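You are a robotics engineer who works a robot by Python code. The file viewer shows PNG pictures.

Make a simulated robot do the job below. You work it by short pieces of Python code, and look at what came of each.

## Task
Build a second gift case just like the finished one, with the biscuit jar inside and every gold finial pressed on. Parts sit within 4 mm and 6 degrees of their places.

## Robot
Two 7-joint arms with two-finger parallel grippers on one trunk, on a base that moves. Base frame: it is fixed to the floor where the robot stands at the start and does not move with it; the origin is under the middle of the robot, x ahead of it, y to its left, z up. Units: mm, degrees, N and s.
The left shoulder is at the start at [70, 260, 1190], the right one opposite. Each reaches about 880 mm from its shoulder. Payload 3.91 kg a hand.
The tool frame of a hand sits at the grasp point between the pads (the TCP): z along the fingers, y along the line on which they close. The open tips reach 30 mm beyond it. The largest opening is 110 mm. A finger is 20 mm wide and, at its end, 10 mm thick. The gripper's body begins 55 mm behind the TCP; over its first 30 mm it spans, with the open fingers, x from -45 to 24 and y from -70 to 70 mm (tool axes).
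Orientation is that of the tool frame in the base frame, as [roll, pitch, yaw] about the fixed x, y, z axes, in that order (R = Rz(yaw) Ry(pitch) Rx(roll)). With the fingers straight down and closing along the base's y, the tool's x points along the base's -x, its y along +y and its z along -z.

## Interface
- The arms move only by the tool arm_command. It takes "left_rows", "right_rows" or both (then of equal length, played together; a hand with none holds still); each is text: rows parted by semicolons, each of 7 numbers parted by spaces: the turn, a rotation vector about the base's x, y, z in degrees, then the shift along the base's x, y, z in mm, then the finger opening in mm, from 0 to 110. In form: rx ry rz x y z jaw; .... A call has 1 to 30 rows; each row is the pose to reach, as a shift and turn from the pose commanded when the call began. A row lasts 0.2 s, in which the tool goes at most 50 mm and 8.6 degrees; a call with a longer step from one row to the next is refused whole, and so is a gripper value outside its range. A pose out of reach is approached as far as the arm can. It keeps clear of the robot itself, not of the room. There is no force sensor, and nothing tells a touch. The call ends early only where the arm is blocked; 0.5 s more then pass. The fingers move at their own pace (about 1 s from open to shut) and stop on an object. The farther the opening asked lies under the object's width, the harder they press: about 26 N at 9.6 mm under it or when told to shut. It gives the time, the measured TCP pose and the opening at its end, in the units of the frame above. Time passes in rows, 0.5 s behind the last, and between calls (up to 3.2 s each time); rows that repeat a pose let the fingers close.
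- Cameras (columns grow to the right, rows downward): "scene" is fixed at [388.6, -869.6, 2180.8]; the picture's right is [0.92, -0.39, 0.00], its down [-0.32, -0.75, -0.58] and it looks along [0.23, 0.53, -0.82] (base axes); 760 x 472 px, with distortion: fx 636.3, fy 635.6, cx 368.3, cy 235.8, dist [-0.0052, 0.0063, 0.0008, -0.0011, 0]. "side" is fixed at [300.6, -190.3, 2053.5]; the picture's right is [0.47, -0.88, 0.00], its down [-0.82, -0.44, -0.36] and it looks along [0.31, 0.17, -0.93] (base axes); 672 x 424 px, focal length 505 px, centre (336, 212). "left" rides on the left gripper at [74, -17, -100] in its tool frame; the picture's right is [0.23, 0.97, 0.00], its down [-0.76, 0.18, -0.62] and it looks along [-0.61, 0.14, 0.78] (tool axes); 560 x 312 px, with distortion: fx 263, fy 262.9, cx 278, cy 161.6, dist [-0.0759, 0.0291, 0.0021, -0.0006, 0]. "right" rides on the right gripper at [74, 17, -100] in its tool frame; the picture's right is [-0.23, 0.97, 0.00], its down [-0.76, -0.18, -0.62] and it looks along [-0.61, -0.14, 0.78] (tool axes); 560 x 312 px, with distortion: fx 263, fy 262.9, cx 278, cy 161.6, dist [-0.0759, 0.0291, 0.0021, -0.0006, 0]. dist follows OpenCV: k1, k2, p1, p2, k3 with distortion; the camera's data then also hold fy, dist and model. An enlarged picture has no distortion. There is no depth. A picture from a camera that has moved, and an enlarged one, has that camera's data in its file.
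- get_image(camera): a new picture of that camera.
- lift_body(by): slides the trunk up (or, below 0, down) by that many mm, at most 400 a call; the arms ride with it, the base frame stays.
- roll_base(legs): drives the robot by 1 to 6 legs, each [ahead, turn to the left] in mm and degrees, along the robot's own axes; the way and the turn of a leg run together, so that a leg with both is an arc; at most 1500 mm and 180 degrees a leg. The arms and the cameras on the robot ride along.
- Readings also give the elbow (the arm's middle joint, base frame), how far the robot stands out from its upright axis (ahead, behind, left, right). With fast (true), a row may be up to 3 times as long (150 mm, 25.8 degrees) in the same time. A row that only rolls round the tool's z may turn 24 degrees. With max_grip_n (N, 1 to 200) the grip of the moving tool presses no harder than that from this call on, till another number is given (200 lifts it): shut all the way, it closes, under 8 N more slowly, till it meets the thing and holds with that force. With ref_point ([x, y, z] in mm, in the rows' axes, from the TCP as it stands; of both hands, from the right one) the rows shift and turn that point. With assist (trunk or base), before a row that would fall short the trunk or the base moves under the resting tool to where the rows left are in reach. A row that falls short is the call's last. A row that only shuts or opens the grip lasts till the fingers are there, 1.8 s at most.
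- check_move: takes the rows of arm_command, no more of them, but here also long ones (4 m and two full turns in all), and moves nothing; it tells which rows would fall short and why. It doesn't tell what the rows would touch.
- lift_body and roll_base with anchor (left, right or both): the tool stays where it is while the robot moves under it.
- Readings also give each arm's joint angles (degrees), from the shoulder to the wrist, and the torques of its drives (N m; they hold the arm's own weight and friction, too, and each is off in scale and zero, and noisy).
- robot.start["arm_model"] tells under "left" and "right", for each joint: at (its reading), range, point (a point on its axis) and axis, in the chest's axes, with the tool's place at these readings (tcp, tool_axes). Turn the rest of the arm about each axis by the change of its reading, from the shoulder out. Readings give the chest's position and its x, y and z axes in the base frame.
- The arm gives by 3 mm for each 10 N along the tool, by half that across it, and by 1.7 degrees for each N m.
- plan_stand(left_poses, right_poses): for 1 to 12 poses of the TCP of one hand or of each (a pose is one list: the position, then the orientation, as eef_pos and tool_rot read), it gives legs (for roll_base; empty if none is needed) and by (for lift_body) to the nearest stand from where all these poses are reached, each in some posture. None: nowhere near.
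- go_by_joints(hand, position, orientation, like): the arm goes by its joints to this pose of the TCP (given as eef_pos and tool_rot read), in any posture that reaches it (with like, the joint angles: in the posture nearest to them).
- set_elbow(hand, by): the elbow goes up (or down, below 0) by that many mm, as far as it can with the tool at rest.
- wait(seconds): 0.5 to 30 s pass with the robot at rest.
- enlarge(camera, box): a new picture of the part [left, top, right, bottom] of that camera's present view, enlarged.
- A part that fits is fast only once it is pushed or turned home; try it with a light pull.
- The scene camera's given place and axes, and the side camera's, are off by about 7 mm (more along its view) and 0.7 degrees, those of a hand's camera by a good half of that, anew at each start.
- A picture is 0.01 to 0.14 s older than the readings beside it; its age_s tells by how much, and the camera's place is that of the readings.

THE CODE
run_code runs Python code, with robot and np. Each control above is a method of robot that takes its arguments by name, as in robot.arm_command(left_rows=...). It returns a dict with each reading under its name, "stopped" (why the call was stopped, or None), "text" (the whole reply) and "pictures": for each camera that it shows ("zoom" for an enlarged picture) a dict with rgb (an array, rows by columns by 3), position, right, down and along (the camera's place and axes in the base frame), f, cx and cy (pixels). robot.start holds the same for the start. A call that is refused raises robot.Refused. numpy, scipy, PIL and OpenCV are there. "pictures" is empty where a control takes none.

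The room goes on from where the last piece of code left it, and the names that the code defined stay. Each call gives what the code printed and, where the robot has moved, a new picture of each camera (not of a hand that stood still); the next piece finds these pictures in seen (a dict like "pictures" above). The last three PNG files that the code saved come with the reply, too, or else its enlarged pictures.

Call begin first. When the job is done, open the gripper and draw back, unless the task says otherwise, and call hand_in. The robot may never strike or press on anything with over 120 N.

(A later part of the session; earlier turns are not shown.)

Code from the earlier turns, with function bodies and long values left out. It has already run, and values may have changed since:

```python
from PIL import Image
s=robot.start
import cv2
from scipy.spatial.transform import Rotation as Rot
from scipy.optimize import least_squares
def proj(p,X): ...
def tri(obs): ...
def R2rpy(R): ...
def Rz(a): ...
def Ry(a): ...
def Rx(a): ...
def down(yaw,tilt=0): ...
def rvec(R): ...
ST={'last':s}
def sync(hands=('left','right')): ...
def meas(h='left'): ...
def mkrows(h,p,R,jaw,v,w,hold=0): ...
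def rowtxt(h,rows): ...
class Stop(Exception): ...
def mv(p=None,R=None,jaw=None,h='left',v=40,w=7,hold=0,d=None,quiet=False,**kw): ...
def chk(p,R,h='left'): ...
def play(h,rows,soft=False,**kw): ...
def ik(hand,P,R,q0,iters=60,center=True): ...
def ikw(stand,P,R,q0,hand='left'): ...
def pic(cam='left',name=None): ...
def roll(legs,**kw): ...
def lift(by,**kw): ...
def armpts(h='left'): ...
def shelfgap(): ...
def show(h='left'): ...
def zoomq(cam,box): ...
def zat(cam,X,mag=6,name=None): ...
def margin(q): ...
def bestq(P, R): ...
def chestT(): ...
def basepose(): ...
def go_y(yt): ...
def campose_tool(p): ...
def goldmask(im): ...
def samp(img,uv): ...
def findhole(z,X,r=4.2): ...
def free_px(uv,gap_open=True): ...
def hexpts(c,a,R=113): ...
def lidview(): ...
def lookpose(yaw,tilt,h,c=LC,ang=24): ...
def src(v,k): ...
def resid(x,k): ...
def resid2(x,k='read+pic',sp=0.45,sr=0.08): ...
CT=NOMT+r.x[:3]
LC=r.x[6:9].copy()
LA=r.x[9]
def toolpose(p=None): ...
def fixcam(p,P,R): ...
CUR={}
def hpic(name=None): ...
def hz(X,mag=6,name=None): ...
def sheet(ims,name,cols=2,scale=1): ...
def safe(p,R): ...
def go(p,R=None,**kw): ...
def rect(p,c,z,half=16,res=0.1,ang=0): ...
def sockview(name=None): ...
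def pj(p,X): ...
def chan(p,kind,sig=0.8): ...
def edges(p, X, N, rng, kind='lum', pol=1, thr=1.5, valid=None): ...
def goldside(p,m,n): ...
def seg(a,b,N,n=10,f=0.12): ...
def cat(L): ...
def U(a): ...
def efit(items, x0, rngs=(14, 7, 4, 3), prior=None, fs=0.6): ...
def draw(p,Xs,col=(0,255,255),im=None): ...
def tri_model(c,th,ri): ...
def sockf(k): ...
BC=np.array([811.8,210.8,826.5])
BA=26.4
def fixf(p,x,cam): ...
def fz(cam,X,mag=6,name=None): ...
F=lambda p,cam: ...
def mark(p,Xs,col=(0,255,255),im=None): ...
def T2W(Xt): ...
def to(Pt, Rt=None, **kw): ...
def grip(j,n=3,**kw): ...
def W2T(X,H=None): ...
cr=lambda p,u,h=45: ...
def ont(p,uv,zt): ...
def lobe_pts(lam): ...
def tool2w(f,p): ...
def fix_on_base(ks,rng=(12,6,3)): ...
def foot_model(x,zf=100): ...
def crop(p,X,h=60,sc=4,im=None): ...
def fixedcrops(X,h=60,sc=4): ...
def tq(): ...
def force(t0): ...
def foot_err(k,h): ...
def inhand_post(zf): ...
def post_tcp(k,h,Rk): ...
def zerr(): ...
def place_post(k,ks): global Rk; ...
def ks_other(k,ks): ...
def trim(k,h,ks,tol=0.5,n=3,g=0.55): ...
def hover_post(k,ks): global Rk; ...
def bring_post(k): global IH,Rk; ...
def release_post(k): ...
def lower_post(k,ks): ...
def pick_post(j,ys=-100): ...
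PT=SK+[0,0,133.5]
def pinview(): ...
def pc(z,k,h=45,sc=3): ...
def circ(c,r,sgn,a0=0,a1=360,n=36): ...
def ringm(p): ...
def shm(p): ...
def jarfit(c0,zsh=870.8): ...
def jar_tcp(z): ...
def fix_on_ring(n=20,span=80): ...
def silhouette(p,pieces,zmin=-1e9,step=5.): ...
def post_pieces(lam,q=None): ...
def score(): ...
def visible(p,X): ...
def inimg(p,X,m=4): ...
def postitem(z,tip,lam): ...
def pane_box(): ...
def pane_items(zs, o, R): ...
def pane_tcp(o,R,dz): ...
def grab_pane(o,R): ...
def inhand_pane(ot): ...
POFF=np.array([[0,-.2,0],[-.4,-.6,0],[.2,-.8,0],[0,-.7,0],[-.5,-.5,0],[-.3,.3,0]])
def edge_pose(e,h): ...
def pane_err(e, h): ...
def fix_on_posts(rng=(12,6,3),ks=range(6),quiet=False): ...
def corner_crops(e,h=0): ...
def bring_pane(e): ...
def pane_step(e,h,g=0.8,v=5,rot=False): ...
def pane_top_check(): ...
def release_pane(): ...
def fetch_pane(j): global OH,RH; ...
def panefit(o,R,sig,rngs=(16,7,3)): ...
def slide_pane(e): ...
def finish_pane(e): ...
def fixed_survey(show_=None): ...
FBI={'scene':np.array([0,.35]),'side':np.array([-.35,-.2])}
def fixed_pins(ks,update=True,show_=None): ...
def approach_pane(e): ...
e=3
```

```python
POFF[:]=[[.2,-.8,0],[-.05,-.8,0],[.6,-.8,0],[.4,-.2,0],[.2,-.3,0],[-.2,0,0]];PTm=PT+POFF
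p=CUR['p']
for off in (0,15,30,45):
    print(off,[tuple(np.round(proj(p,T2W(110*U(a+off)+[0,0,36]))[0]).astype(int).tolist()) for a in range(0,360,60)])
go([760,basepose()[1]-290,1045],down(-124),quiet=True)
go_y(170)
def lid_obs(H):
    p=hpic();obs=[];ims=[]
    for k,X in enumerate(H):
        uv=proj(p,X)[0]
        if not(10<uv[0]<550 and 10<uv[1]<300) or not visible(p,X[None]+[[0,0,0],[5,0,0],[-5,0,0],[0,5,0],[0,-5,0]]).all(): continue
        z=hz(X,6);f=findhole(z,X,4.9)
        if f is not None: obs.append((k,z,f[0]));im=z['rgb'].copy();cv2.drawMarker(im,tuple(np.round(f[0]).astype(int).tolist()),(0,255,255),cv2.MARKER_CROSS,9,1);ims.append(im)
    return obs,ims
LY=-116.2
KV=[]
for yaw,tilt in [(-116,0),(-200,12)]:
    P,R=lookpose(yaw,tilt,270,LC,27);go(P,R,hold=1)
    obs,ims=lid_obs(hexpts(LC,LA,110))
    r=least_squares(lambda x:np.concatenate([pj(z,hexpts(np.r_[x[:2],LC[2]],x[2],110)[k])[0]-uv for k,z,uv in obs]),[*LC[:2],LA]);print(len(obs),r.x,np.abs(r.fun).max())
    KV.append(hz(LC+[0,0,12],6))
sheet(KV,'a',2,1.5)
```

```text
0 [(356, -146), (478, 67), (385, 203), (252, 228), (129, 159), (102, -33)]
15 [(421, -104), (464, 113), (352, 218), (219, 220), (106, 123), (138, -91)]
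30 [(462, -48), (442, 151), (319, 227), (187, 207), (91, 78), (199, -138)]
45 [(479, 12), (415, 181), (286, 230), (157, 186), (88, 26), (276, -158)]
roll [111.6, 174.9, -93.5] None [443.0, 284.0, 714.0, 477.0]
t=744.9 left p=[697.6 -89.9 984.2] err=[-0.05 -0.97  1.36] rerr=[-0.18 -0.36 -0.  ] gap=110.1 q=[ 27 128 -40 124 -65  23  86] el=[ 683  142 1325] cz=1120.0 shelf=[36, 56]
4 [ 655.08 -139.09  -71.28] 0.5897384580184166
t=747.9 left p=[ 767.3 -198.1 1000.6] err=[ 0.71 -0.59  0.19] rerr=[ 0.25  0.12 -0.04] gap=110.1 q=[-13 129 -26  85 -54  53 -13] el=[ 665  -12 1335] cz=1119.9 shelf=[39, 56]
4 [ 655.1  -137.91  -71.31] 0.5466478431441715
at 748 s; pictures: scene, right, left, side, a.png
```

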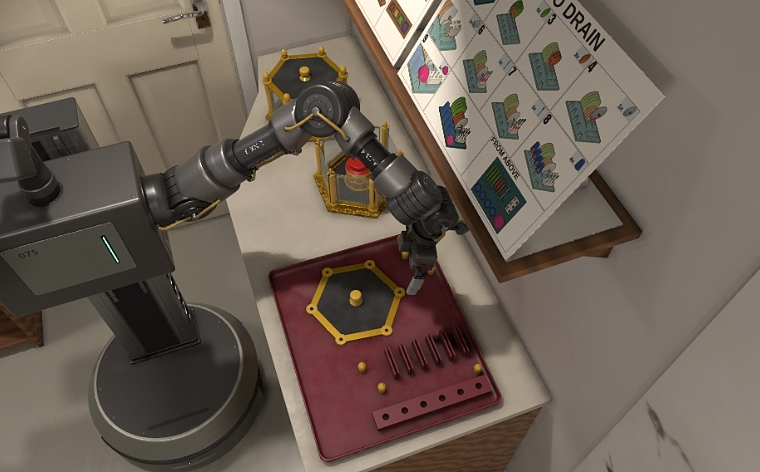

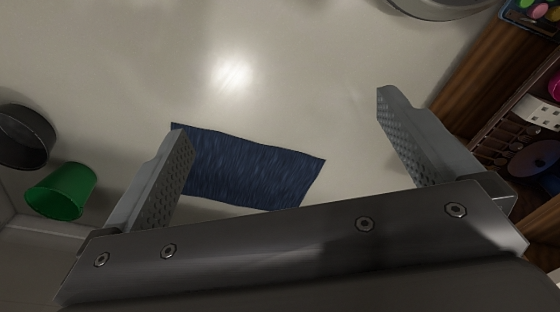

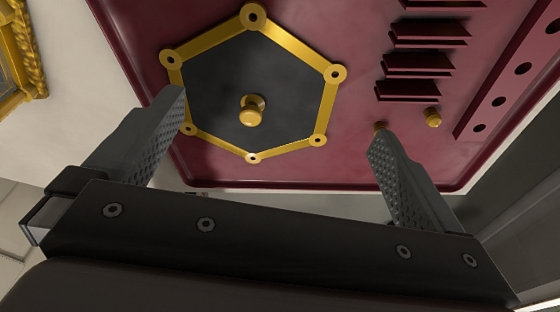

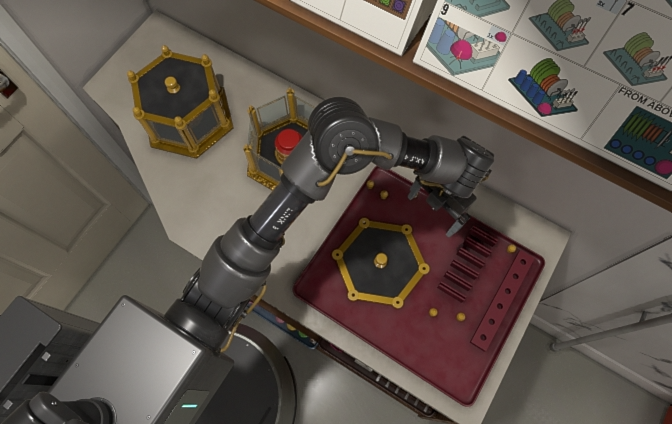

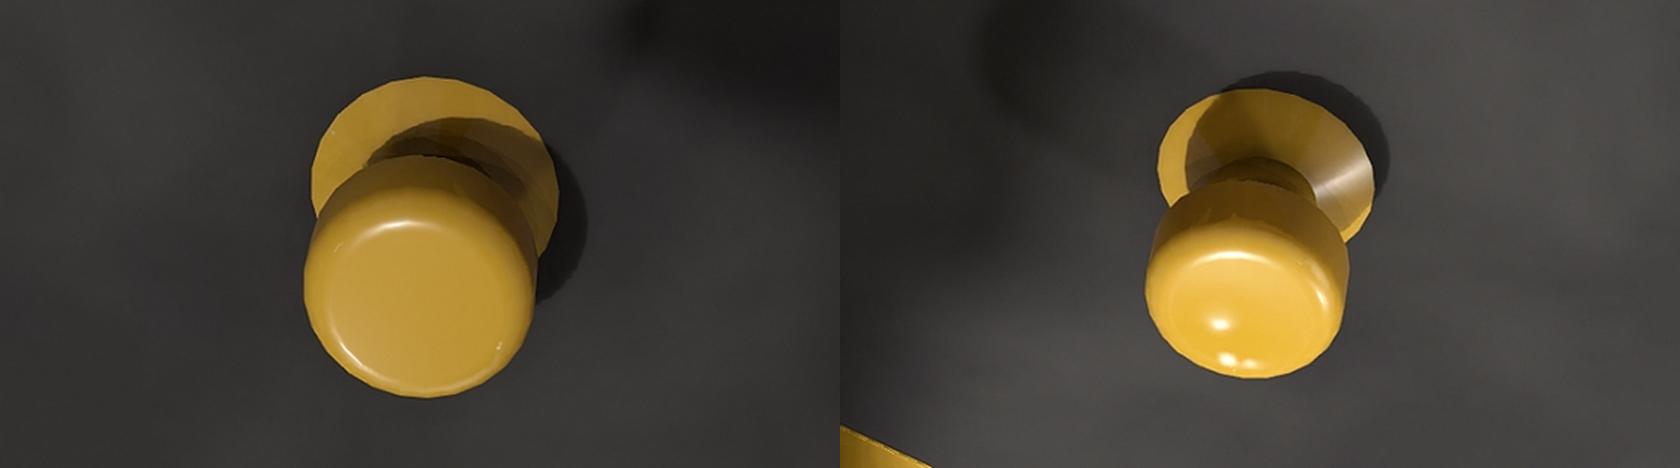

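```python
KT,e_=tri([(KV[0],(419/1.5,305/1.5)),(KV[1],(403/1.5,312/1.5))]);KF,e2=tri([(KV[0],(434/1.5,190/1.5)),(KV[1],(427/1.5,178/1.5))])
print(KT,e_,KF,e2,'head dia',155*np.linalg.norm(KV[0]['position']-KT)/KV[0]['f'])
LY=-131.3;RL=down(LY)
def lidfit(c,a,Rl=np.eye(3),free_tilt=False):
    Hl=lambda x:(hexpts(np.zeros(3),a+x[3],110)@(Rot.from_rotvec([x[4],x[5],0],degrees=True).as_matrix()@Rl).T)+c+x[:3]
    obs,ims=lid_obs(Hl(np.zeros(6)))
    sg=np.array([5,5,1.0,3,1 if free_tilt else 0.03,1 if free_tilt else 0.03])
    r=least_squares(lambda x:np.concatenate([(pj(z,Hl(x)[k])[0]-uv)/0.4 for k,z,uv in obs]+[x/sg]),np.zeros(6))
    print('lid',len(obs),r.x,'res',np.abs(r.fun[:-6]).max().round(2))
    if len(obs)<2: raise Stop('lid not seen')
    x=r.x;return c+x[:3],a+x[3],Rot.from_rotvec([x[4],x[5],0],degrees=True).as_matrix()@Rl,ims
go([LC[0],LC[1],950],RL,jaw=44,quiet=True)
go([LC[0],LC[1],890],RL,v=20,hold=1)
c,a,_,ims=lidfit(LC,LA)
to([c[0],c[1],862],RL,v=10,hold=1)
c,a,_,ims=lidfit(c,a);print(CUR['P']-c)
sheet(ims+[hz(LC+[0,0,15],3)],'a',2)
```

```text
[ 655.64 -138.43  842.66] [0.2, 0.2] [ 655.34 -138.23  812.76] [0.1, 0.1] head dia 28.122269376555472
t=751.6 left p=[ 654.4 -139.3  890.4] err=[-0.1  -0.68  0.4 ] rerr=[-0.08  0.07  0.  ] gap=43.9 q=[ 11 114 -31 126 -62   8  82] el=[ 717   64 1264] cz=1120.1 shelf=[66, 86]
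lid 2 [ 0.37 -0.45 -0.77 -0.04 -0.   -0.  ] res 0.04
t=752.8 left p=[ 654.6 -140.5  862.2] err=[-0.17 -2.12  0.79] rerr=[-0.12  0.15 -0.02] gap=43.9 q=[ 10 110 -32 125 -61   4  81] el=[ 724   55 1239] cz=1120.1 shelf=[85, 105]
lid 2 [-0.58 -0.61  0.87  0.01  0.    0.  ] res 0.03
[ 0.76 -0.55 48.83]
at 753 s; pictures: scene, left, side, a.png
```

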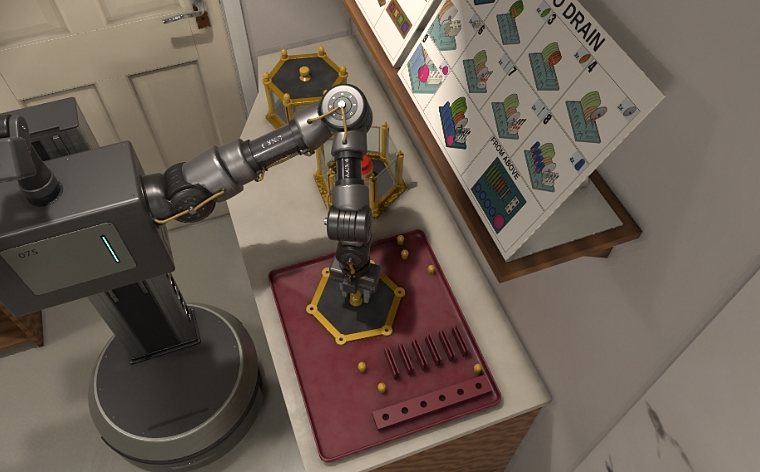

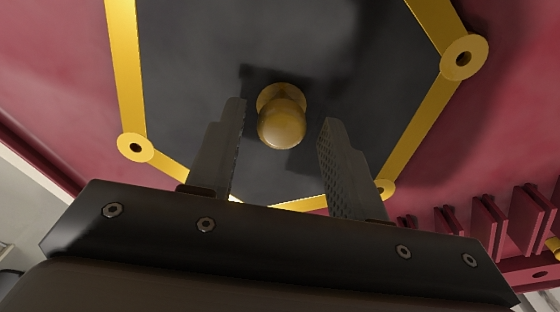

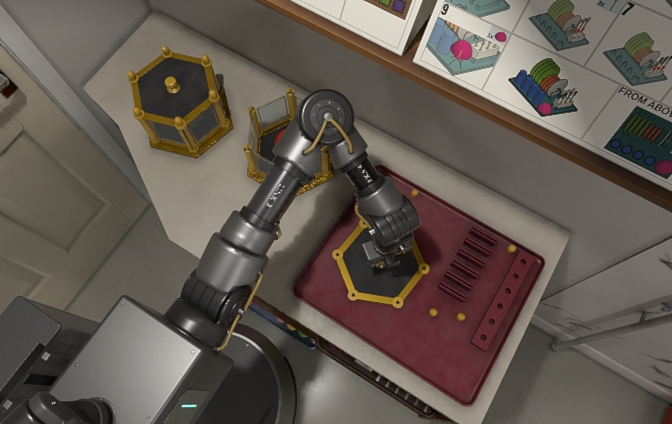

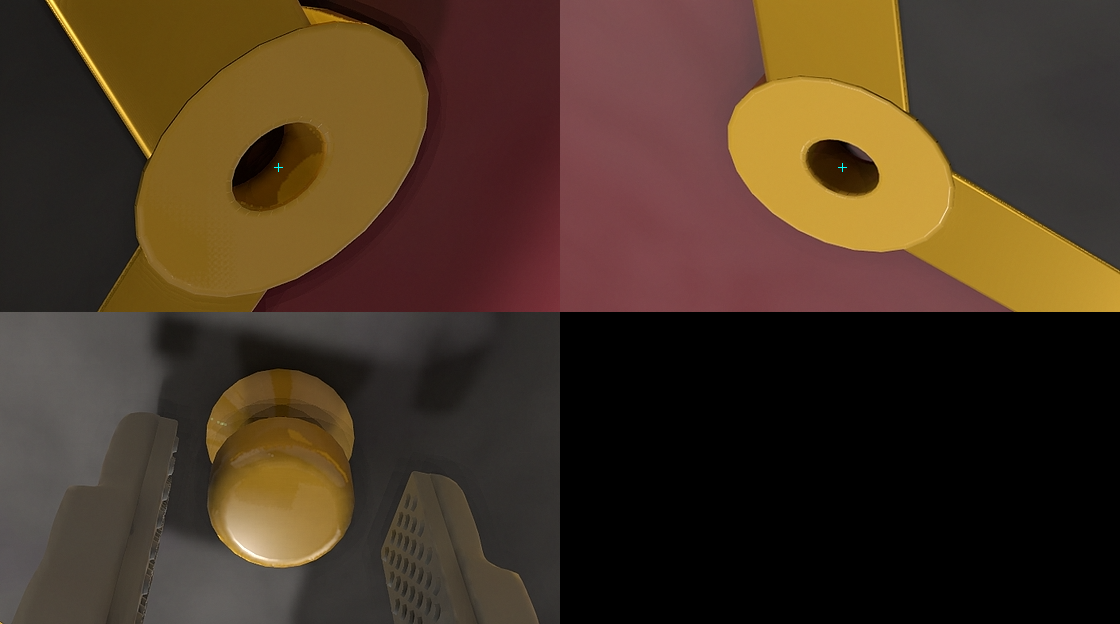

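```python
e_=np.array([c[0],c[1],c[2]+37])-CUR['P'];mv(d=e_*[.7,.7,1],v=6,hold=1)
c,a,_,ims=lidfit(c,a);print('lid in tool',W2T(c))
if np.hypot(*W2T(c)[0][:2])>1.6: raise Stop('off centre')
ct=W2T(c)[0];Rlt=CUR['R'].T
grip(0,4)
if not 24<ST['last']['left_finger_gap']<29: raise Stop('gap')
mv(d=[0,0,12],v=3,quiet=True);mv(d=[0,0,30],v=10,hold=2)
def inhand_lid(ct,Rlt,a):
    hpic();c,a2,Rl,ims=lidfit(T2W(ct)[0],a,CUR['R']@Rlt,True)
    ct=W2T(c)[0];Rlt=CUR['R'].T@Rl@Rz(a2-a)
    print('lid in tool',ct,'tilt in world',(CUR['R']@Rlt)[:,2]*57.3)
    return ct,Rlt,ims
LAa=a
ct,Rlt,ims=inhand_lid(ct,Rlt,LAa)
sheet(ims+[hz(T2W([0,0,20])[0],3)],'a',2)
```

```text
t=753.6 left p=[ 655.4 -138.7  849.2] err=[ 1.17 -0.7  -0.37] rerr=[-0.12  0.15 -0.02] gap=43.9 q=[  9 109 -33 125 -60   3  81] el=[ 728   56 1229] cz=1120.1 shelf=[93, 113]
lid 1 [-0.37  0.92 -0.03  0.58  0.    0.  ] res 0.0
Traceback (most recent call last):
  File "code86", line 3, in <module>
    c,a,_,ims=lidfit(c,a);print('lid in tool',W2T(c))
              ~~~~~~^^^^^
  File "code85", line 11, in lidfit
    if len(obs)<2: raise Stop('lid not seen')
                   ^^^^^^^^^^^^^^^^^^^^^^^^^^
Stop: lid not seen
at 754 s; pictures: scene, left, side, 1642_zoom.png
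```

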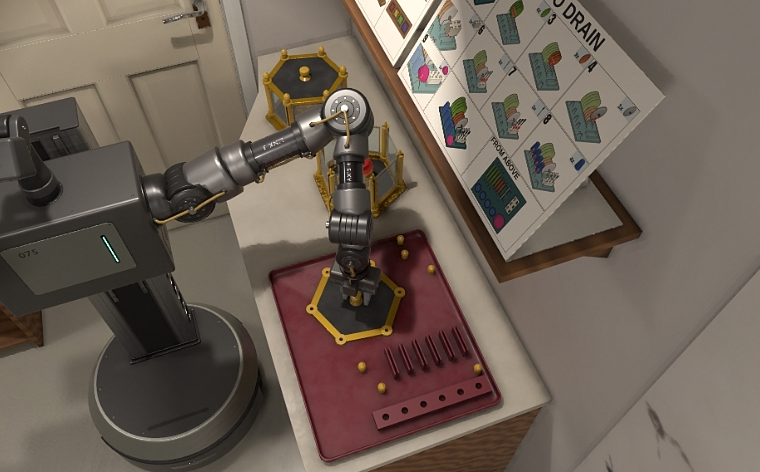

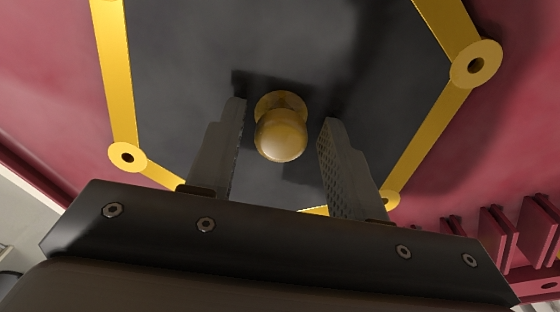

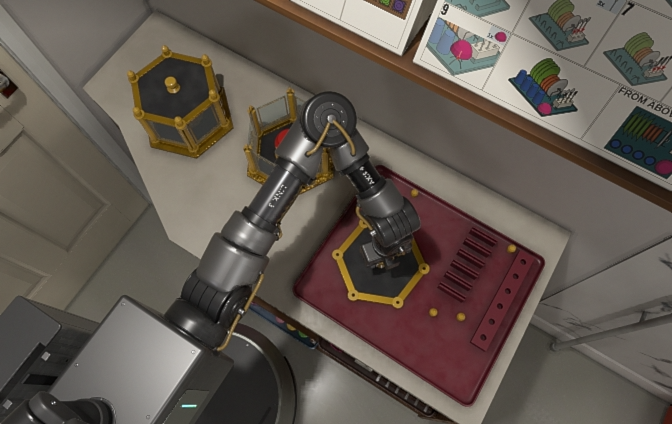

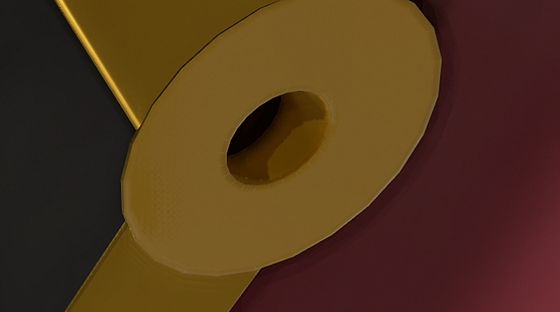

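```python
def visible(p,X):
    if 'P' not in p: return np.ones(len(X),bool)
    Xt=(X-p['P'])@p['R'];o=CT;d=Xt-o;ok=np.ones(len(X),bool);g=p.get('gap',ST['last']['left_finger_gap'])/2
    boxes=[([-11.5,g-.3,-60],[11.5,g+12,31.5]),([-11.5,g-.3,-60],[11.5,g+19,18]),([-11.5,-g-12,-60],[11.5,-g+.3,31.5]),([-11.5,-g-19,-60],[11.5,-g+.3,18])]
    for lo,hi in boxes:
        with np.errstate(divide='ignore',invalid='ignore'):
            t1=(np.array(lo)-o)/d;t2=(np.array(hi)-o)/d
        tn=np.minimum(t1,t2).max(1);tf=np.maximum(t1,t2).min(1)
        ok&=~((tn<tf)&(tn<1)&(tf>0))
    uv=proj(fixcam(s['pictures']['left'],p['P'],p['R']),X)
    return ok&(uv[:,1]<178+(uv[:,0]-95)*0.148-2)
LP=dict(rh=4.5,ap=88.,zb=-1.5)
def lid_local(q=None):
    q=q or LP;Hh=hexpts(np.zeros(3),0,110);L=[circ(h,q['rh'],1,n=30) for h in Hh]
    for k in range(6):
        n=U(30+60*k);t=U(120+60*k);m=q['ap']*n+[0,0,q['zb']];L.append(seg(m-38*t,m+38*t,n,20,0))
    return cat(L)
def lid_items(zs,c,R,q=None):
    Xl,Tl,Nl=lid_local(q);its=[]
    for z in zs:
        X=Xl@R.T+c;k=visible(z,X)&inimg(z,X)
        if k.sum()<4: continue
        def f(x,k=k):
            Rx_=Rot.from_rotvec(x[3:6],degrees=True).as_matrix()@R
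            Xq=Xl if len(x)==6 else lid_local(dict(rh=x[6],ap=x[7],zb=x[8]))[0]
            return Xq[k]@Rx_.T+c+x[:3],Tl[k]@Rx_.T,Nl[k]@Rx_.T
        its.append((z,f,dict(kind='lum',pol=1,thr=2)))
    return its
def lid_zooms(c,R):
    hpic()
    return [hz(T2W(Xt)[0],m) for Xt,m in [([55,95,37],4),([-55,-95,37],4),([-30,100,37],4),([15,-95,37],3)]]
Rl=Rz(a)
zs=lid_zooms(c,Rl)
its=lid_items(zs,c,Rl)
x,info=efit(its,[0,0,0,0,0,0,4.5,88,-1.5],rngs=(25,12,5,3),prior=lambda x:np.r_[x[:3]/5,x[3:5]/0.01,x[5]/3,(x[8]+1.5)/2]);print(x,info)
sheet([draw(it[0],it[1](x)[0]) for it in its],'a',2)
```

```text
[ 0.1   1.7  -0.61  0.   -0.   -0.04  4.32 86.64 -0.47] {'n': 99, 'tot': 100, 'med': 0.21, 'inl': 98}
at 754 s; pictures: a.png
```

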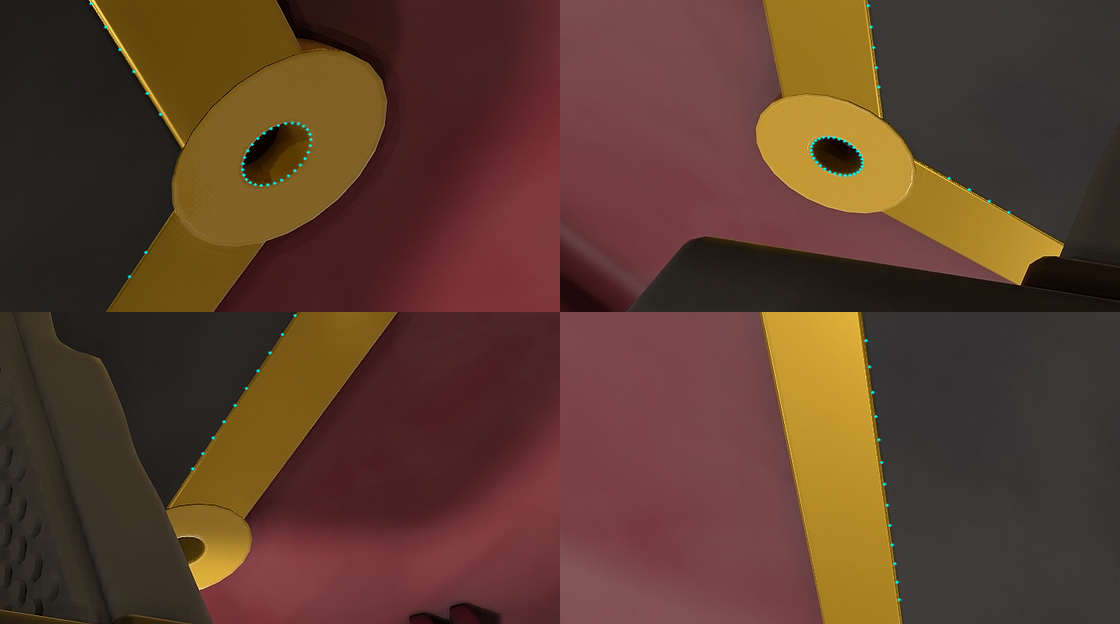

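```python
LP.update(rh=x[6],ap=x[7],zb=x[8]);c=c+x[:3];Rl=Rot.from_rotvec(x[3:6],degrees=True).as_matrix()@Rl
def lidfit2(c,R,tilt=1.0):
    zs=lid_zooms(c,R);its=lid_items(zs,c,R)
    x,info=efit(its,np.zeros(6),rngs=(25,10,4,3),prior=lambda x:np.r_[x[:3]/5,x[3:5]/tilt,x[5]/3])
    c=c+x[:3];R=Rot.from_rotvec(x[3:6],degrees=True).as_matrix()@R
    print('lid',x,info,'in tool',W2T(c)[0],'tilt',R[:2,2]*57.3)
    return c,R,[draw(it[0],it[1](x)[0]) for it in its]
print(W2T(c))
if np.hypot(*W2T(c)[0][:2])>0.9:
    e_=c-CUR['P'];mv(d=[e_[0]*.7,e_[1]*.7,0],hold=1)
    c,Rl,ims=lidfit2(c,Rl,0.01)
if np.hypot(*W2T(c)[0][:2])>1.6: raise Stop('off centre')
ct=W2T(c)[0];Rlt=CUR['R'].T@Rl
grip(0,4)
if not 24<ST['last']['left_finger_gap']<29: raise Stop('gap')
mv(d=[0,0,12],v=3,quiet=True);mv(d=[0,0,30],v=10,hold=2)
def inhand_lid():
    global ct,Rlt
    hpic();c,Rl,ims=lidfit2(T2W(ct)[0],CUR['R']@Rlt);ct=W2T(c)[0];Rlt=CUR['R'].T@Rl;return ims
ims=inhand_lid()
sheet(ims,'a',2)
```

```text
[[ 0.01 -1.39 36.73]]
t=754.1 left p=[ 653.8 -137.9  850.7] err=[ 0.33 -0.55  1.13] rerr=[-0.12  0.15 -0.02] gap=43.9 q=[  9 109 -33 125 -60   3  81] el=[ 731   56 1230] cz=1120.1 shelf=[92, 112]
lid [-0.15 -1.35  1.13  0.   -0.    0.03] {'n': 98, 'tot': 99, 'med': 0.13, 'inl': 94} in tool [-0.3   0.94 36.67] tilt [-0. -0.]
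t=755.7 left p=[ 654.2 -138.1  851.3] err=[ 0.73 -0.75  1.73] rerr=[-0.18  0.08 -0.02] gap=26.7 q=[  9 109 -33 125 -60   3  81] el=[ 731   56 1230] cz=1120.1 shelf=[92, 112]
t=757.9 left p=[ 653.6 -137.6  892.7] err=[ 0.13 -0.25  1.13] rerr=[-0.12  0.15 -0.02] gap=26.7 q=[ 12 114 -31 127 -62   9  82] el=[ 715   67 1261] cz=1120.1 shelf=[65, 85]
lid [-0.77  0.65 -0.67  0.   -0.05  0.08] {'n': 136, 'tot': 136, 'med': 0.14, 'inl': 134} in tool [-0.31 -0.07 37.34] tilt [-0.02 -0.04]
at 758 s; pictures: scene, left, side, a.png
```

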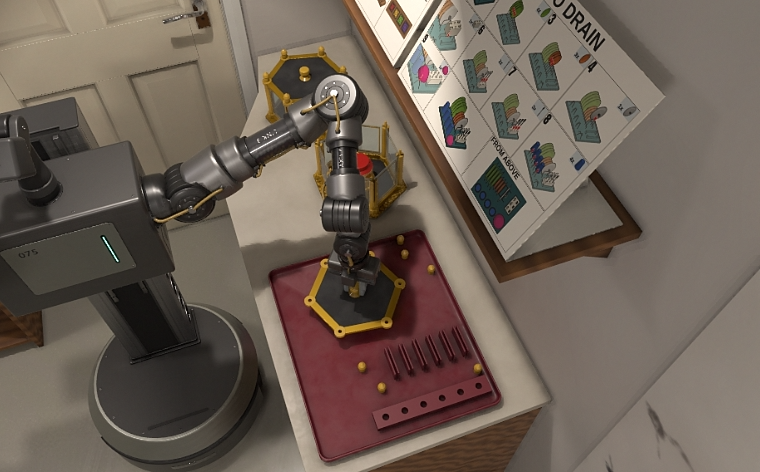

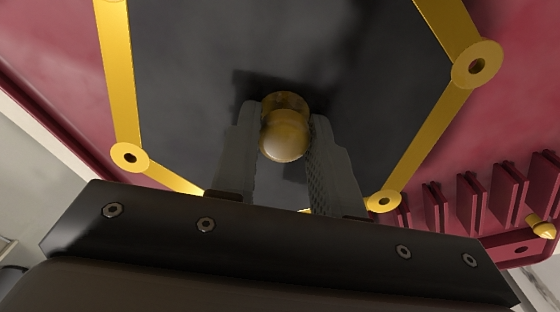

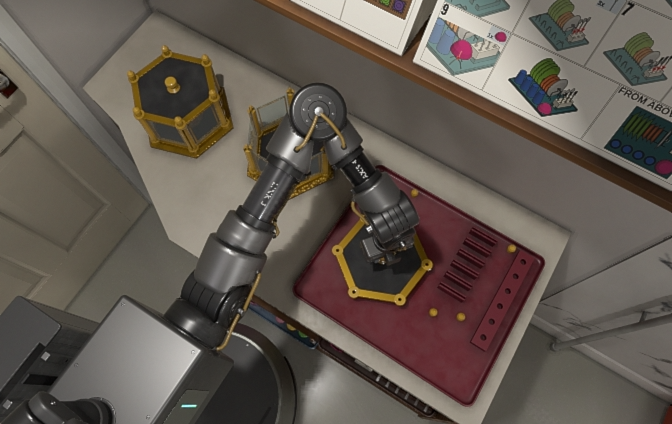

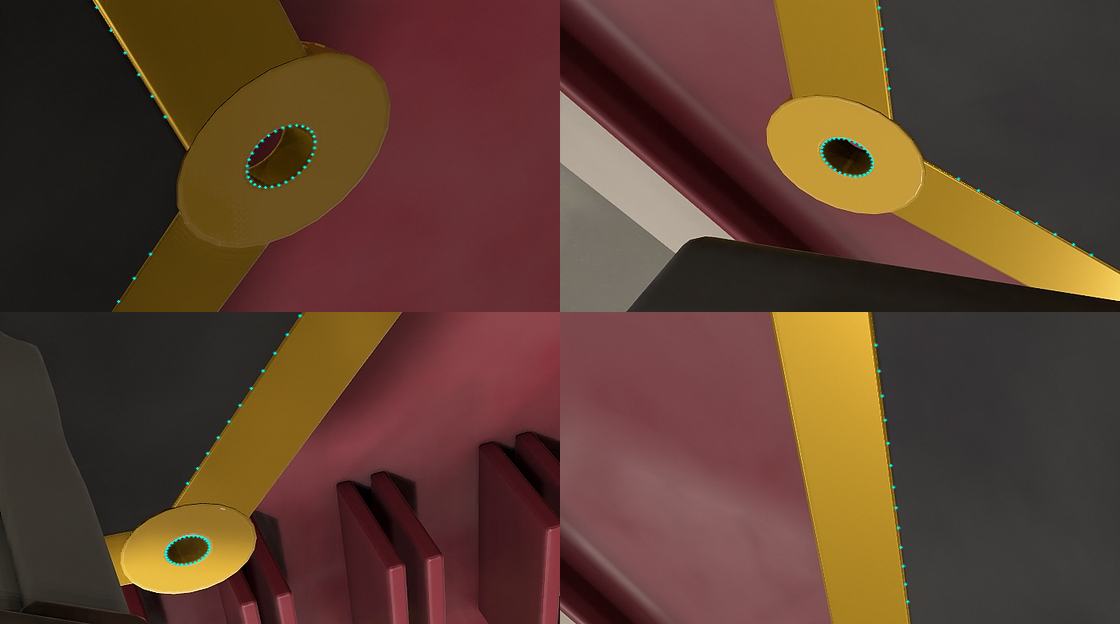

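```python
mv(d=[0,0,145],v=22,quiet=True)
go([700,-110,1038],down(-145),v=20,w=3,quiet=True)
go_y(460)
PC=PTm.mean(0);dA=np.degrees(np.mean([np.cross(U(BA+60*k),POFF[k]-POFF.mean(0))[2] for k in range(6)])/110)
RLT=Rz(BA+dA-120);print(PC,dA)
def lid_tcp(h):  # h: lid underside above the pin tips
    R=RLT@Rlt.T;return PC+[0,0,h+8.7]-R@ct,R
P,R=lid_tcp(24);go(P,R,v=20,w=3,hold=1)
ims=inhand_lid()
P,R=lid_tcp(9);to(P,R,v=6,hold=2)
def lid_err():
    c=T2W(ct)[0];R=CUR['R']@Rlt
    return c-PC-[0,0,8.7],rvec(R@RLT.T)
def lid_fixed(show_=None):
    c=T2W(ct)[0];R=CUR['R']@Rlt;out=[];ims=[]
    for cam in('scene','side'):
        zs=[fz(cam,c+[0,dy,0],6) for dy in(-55,55)]
        Xl,Tl,Nl=cat([circ(h,LP['rh'],1,n=16) for h in hexpts(np.zeros(3),0,110)]);its=[]
        for z in zs:
            k=inimg(z,Xl@R.T+c,6)
            def f(x,k=k):
                Rr=Rz(x[2])@R;return Xl[k]@Rr.T+c+[x[0],x[1],0],Tl[k]@Rr.T,Nl[k]@Rr.T
            its.append((z,f,dict(kind='lum',pol=1,thr=3,valid=goldside)))
        x,info=efit(its,[0,0,0],rngs=(6,3,2),prior=lambda x:np.array(x)/[6,6,3],fs=0.4)
        print(cam,'lid - estimate',x-np.r_[FBI[cam],0],info);out.append(x-np.r_[FBI[cam],0]);ims.append(draw(its[0][0],its[0][1](x)[0]))
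    if show_: sheet(ims,show_,2)
    return np.mean(out,0)
hpic();print(lid_err());dx=lid_fixed('a')
fixed_pins([3,4,5],update=False,show_='b')
```

```text
roll [129.0, 457.7, -93.8] None [445.0, 284.0, 675.0, 477.0]
[811.99 210.32 959.3 ] -0.0005872682660251283
t=765.8 left p=[ 813.3  209.8 1030.6] err=[ 0.9  -0.61  1.26] rerr=[ 0.06 -0.02 -0.08] gap=26.7 q=[ 22 132 -45 102 -66  34  25] el=[ 685  418 1346] cz=1122.2 shelf=[28, 42]
lid [-0.01 -0.01  0.   -0.02 -0.    0.  ] {'n': 130, 'tot': 136, 'med': 0.17, 'inl': 123} in tool [-0.32 -0.07 37.34] tilt [-0.05 -0.06]
t=766.9 left p=[ 811.6  210.5 1013.9] err=[-0.17 -0.19  0.7 ] rerr=[ 0.13 -0.06 -0.16] gap=26.7 q=[ 23 130 -46 103 -65  32  26] el=[ 694  421 1336] cz=1122.4 shelf=[27, 46]
(array([-0.86,  0.3 ,  8.46]), array([ 0.1 , -0.04, -0.04]))
scene lid - estimate [ 0.71 -0.89 -0.09] {'n': 126, 'tot': 146, 'med': 0.3, 'inl': 119}
side lid - estimate [ 0.91 -0.54 -0.03] {'n': 80, 'tot': 96, 'med': 0.26, 'inl': 79}
pin 3 [[0.39, -0.44], [-1.52, -1.21]] [0.82 0.  ] was [ 0.4 -0.2]
pin 4 [[-0.12, -0.73], [3.25, 1.61]] [0 0] was [ 0.2 -0.3]
pin 5 [[-0.44, -0.4], [-2.66, -2.03]] [0 0] was [-0.2  0. ]
at 767 s; pictures: scene, right, left, side, a.png, b.png
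```

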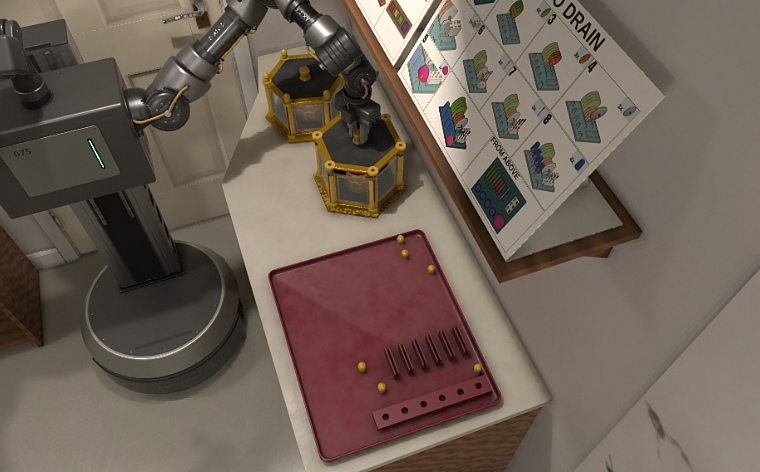

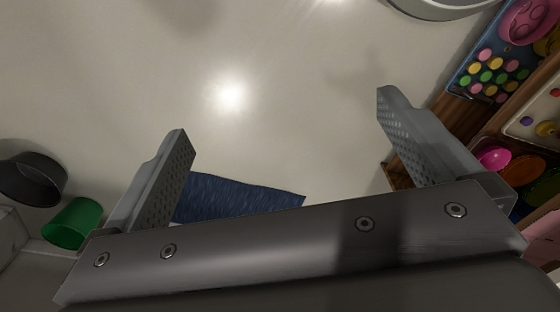

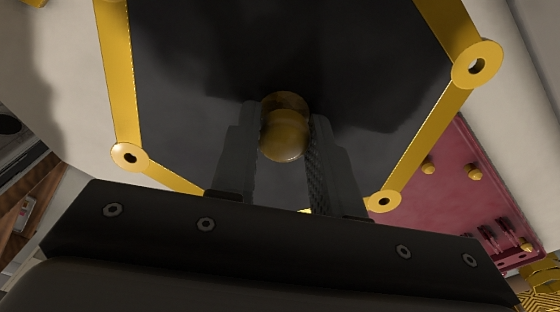

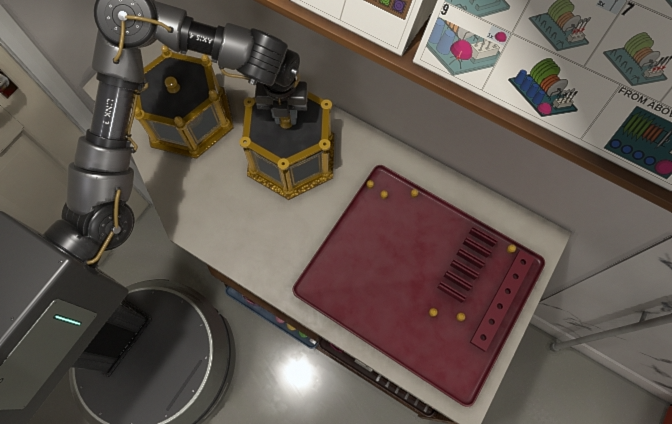

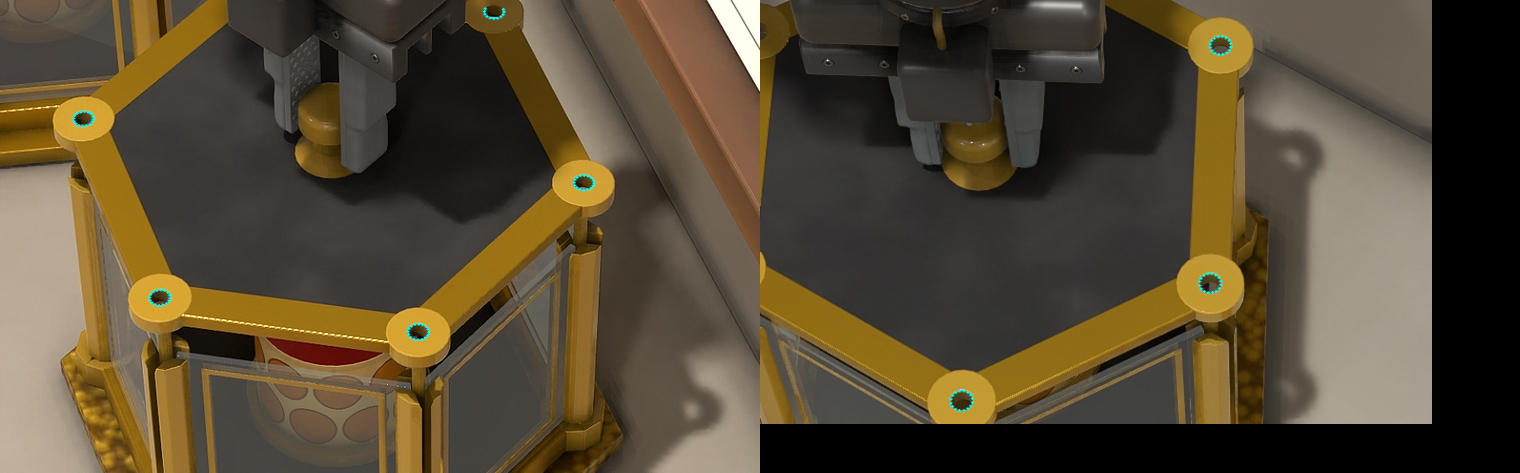

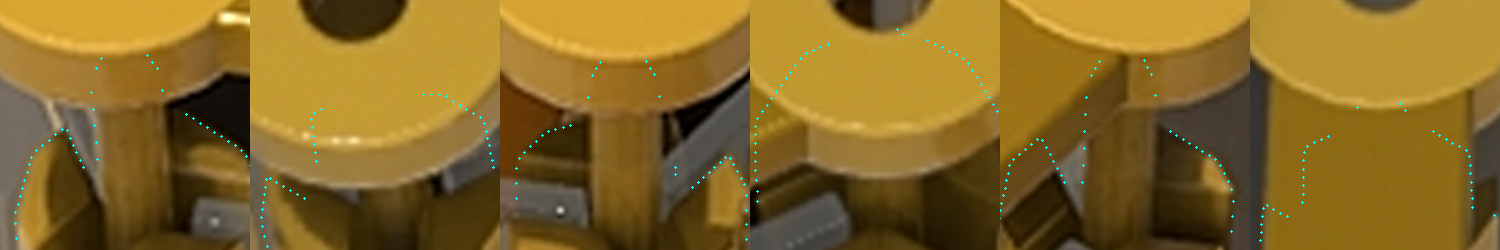

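```python
mv(d=[0,0.2,-6],v=3,hold=1,quiet=True);hpic();el,er=lid_err();dx=lid_fixed();E=el[:2]+dx[:2];print(el,er,'E',E,zerr())
g0=zerr();t0=tq()
if np.hypot(*E)<1.5:
    for dz in (-5,-5,-6):
        mv(d=[-E[0]*.6,-E[1]*.6,dz],v=1.7,hold=1,quiet=True)
        ims=inhand_lid();el,er=lid_err();dx=lid_fixed();E=el[:2]+dx[:2];print(el,er,'E',E,'give',zerr()-g0,force(t0))
        if np.abs(er[:2]).max()>0.8 or zerr()-g0>3: break
lid_fixed('a')
```

```text
scene lid - estimate [ 0.84 -0.44 -0.05] {'n': 130, 'tot': 150, 'med': 0.37, 'inl': 125}
side lid - estimate [ 1.17  0.02 -0.05] {'n': 81, 'tot': 98, 'med': 0.3, 'inl': 80}
[-0.61  0.09  2.12] [ 0.08 -0.   -0.03] E [ 0.4  -0.12] 0.4995317181376322
lid [ 0.    0.01 -0.   -0.01  0.   -0.  ] {'n': 133, 'tot': 136, 'med': 0.17, 'inl': 128} in tool [-0.32 -0.07 37.34] tilt [ 0.07 -0.07]
scene lid - estimate [-0.07  0.2  -0.02] {'n': 128, 'tot': 150, 'med': 0.33, 'inl': 123}
side lid - estimate [ 0.21  0.47 -0.01] {'n': 84, 'tot': 100, 'med': 0.28, 'inl': 83}
[-0.47  0.56 -2.68] [ 0.07  0.07 -0.07] E [-0.4  0.9] give -0.20000000000004547 [-1.68  1.16  0.6 ]
lid [ 0.   -0.   -0.    0.01  0.   -0.  ] {'n': 136, 'tot': 136, 'med': 0.16, 'inl': 136} in tool [-0.32 -0.07 37.35] tilt [ 0.01 -0.07]
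scene lid - estimate [ 0.12 -0.31 -0.08] {'n': 134, 'tot': 150, 'med': 0.3, 'inl': 132}
side lid - estimate [ 0.38  0.47 -0.09] {'n': 84, 'tot': 100, 'med': 0.24, 'inl': 83}
[ 0.02 -0.23 -6.65] [ 0.07  0.01 -0.03] E [ 0.27 -0.15] give 0.8999999999999773 [-0.72 -0.28 -0.53]
lid [ 0.01 -0.   -0.    0.    0.01 -0.  ] {'n': 128, 'tot': 136, 'med': 0.13, 'inl': 121} in tool [-0.31 -0.06 37.35] tilt [-0.16 -0.08]
scene lid - estimate [ 0.92  0.11 -0.18] {'n': 116, 'tot': 149, 'med': 0.22, 'inl': 116}
side lid - estimate [ 1.18  0.18 -0.1 ] {'n': 80, 'tot': 101, 'med': 0.22, 'inl': 79}
[ -1.06   0.65 -13.33] [ 0.08 -0.16  0.01] E [-0.02  0.8 ] give 1.099999999999909 [-0.17  0.1   0.69]
scene lid - estimate [ 0.92  0.11 -0.17] {'n': 116, 'tot': 149, 'med': 0.21, 'inl': 116}
side lid - estimate [ 1.18  0.18 -0.1 ] {'n': 80, 'tot': 101, 'med': 0.23, 'inl': 79}
at 771 s; pictures: scene, left, side, a.png
```

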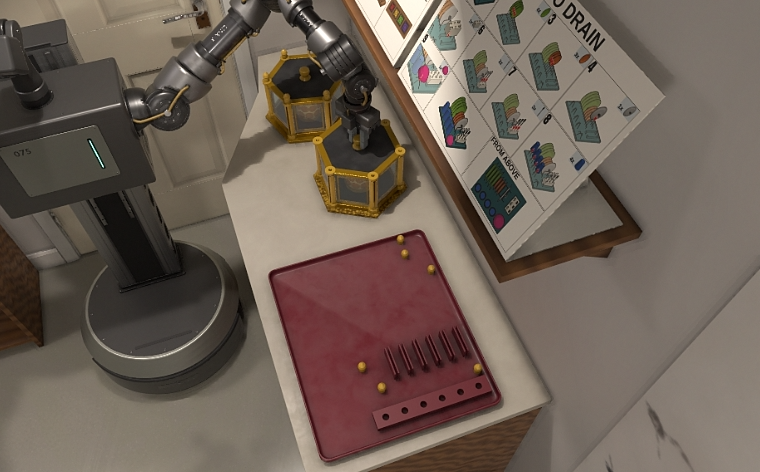

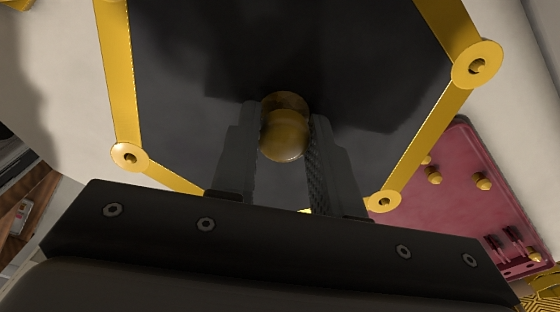

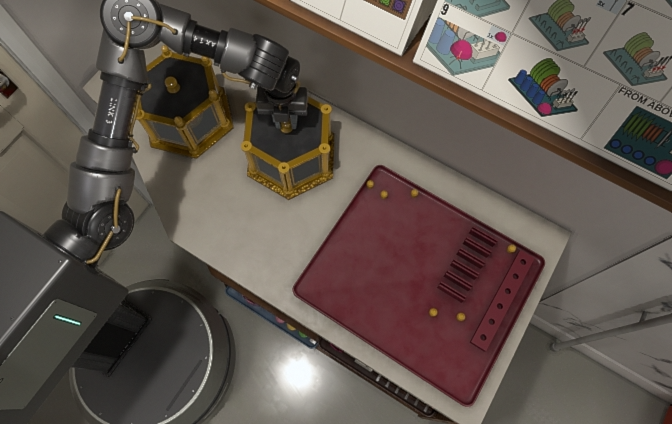

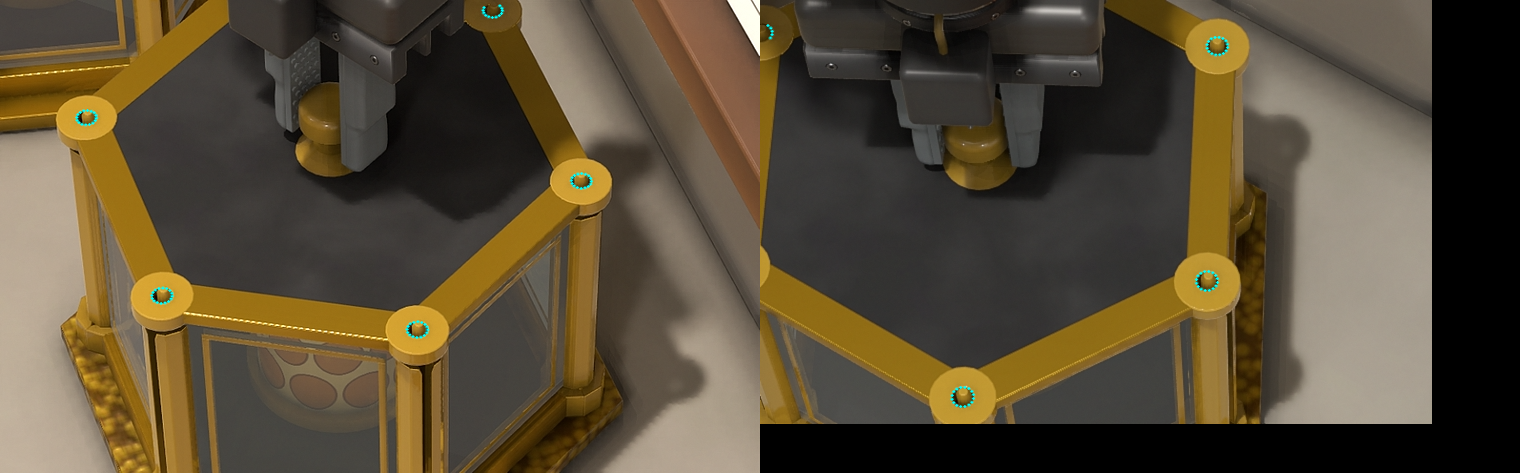

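```python
for dz in (-4,-2.5,-2.5):
    mv(d=[0,-0.2,dz],v=1.7,hold=1,quiet=True);hpic();el,er=lid_err();print(el,er,'give',zerr()-g0,force(t0))
    if zerr()-g0>3: break
mv(d=[0,0,1.5],quiet=True)
grip(32,2,quiet=True);grip(46,2,quiet=True)
mv(d=[0,0,30],v=10,quiet=True);mv(d=[0,0,50],v=20,hold=1)
hpic()
c,Rl,ims=lidfit2(PC+[0,0,-9.3],RLT) if False else (None,None,None)
ims=[]
for cam in('scene','side'):
    for k in range(6): ims.append(crop(fz(cam,PT[k],6),PT[k]-[0,0,10],45,3))
sheet(ims,'a',6)
fz('scene',BC+[0,0,75],4.6,'c')
```

```text
[ -1.1    0.01 -17.22] [ 0.06 -0.02 -0.06] give 1.3999999999999773 [-1.04 -0.06  1.35]
[ -1.64  -0.18 -18.67] [-0.03 -0.05 -0.06] give 1.7999999999999545 [-0.68  1.78  2.27]
[ -1.64  -0.26 -18.65] [ 0.   -0.12 -0.07] give 4.2999999999999545 [ 2.42 -0.9   6.24]
t=778.6 left p=[ 810.6  210.5 1063. ] err=[-1.01  0.6  -0.7 ] rerr=[ 0.08 -0.2  -0.16] gap=45.7 q=[ 21 135 -42 100 -68  38  23] el=[ 678  419 1364] cz=1121.8 shelf=[34, 34]
at 779 s; pictures: scene, left, side, a.png, c.png
```

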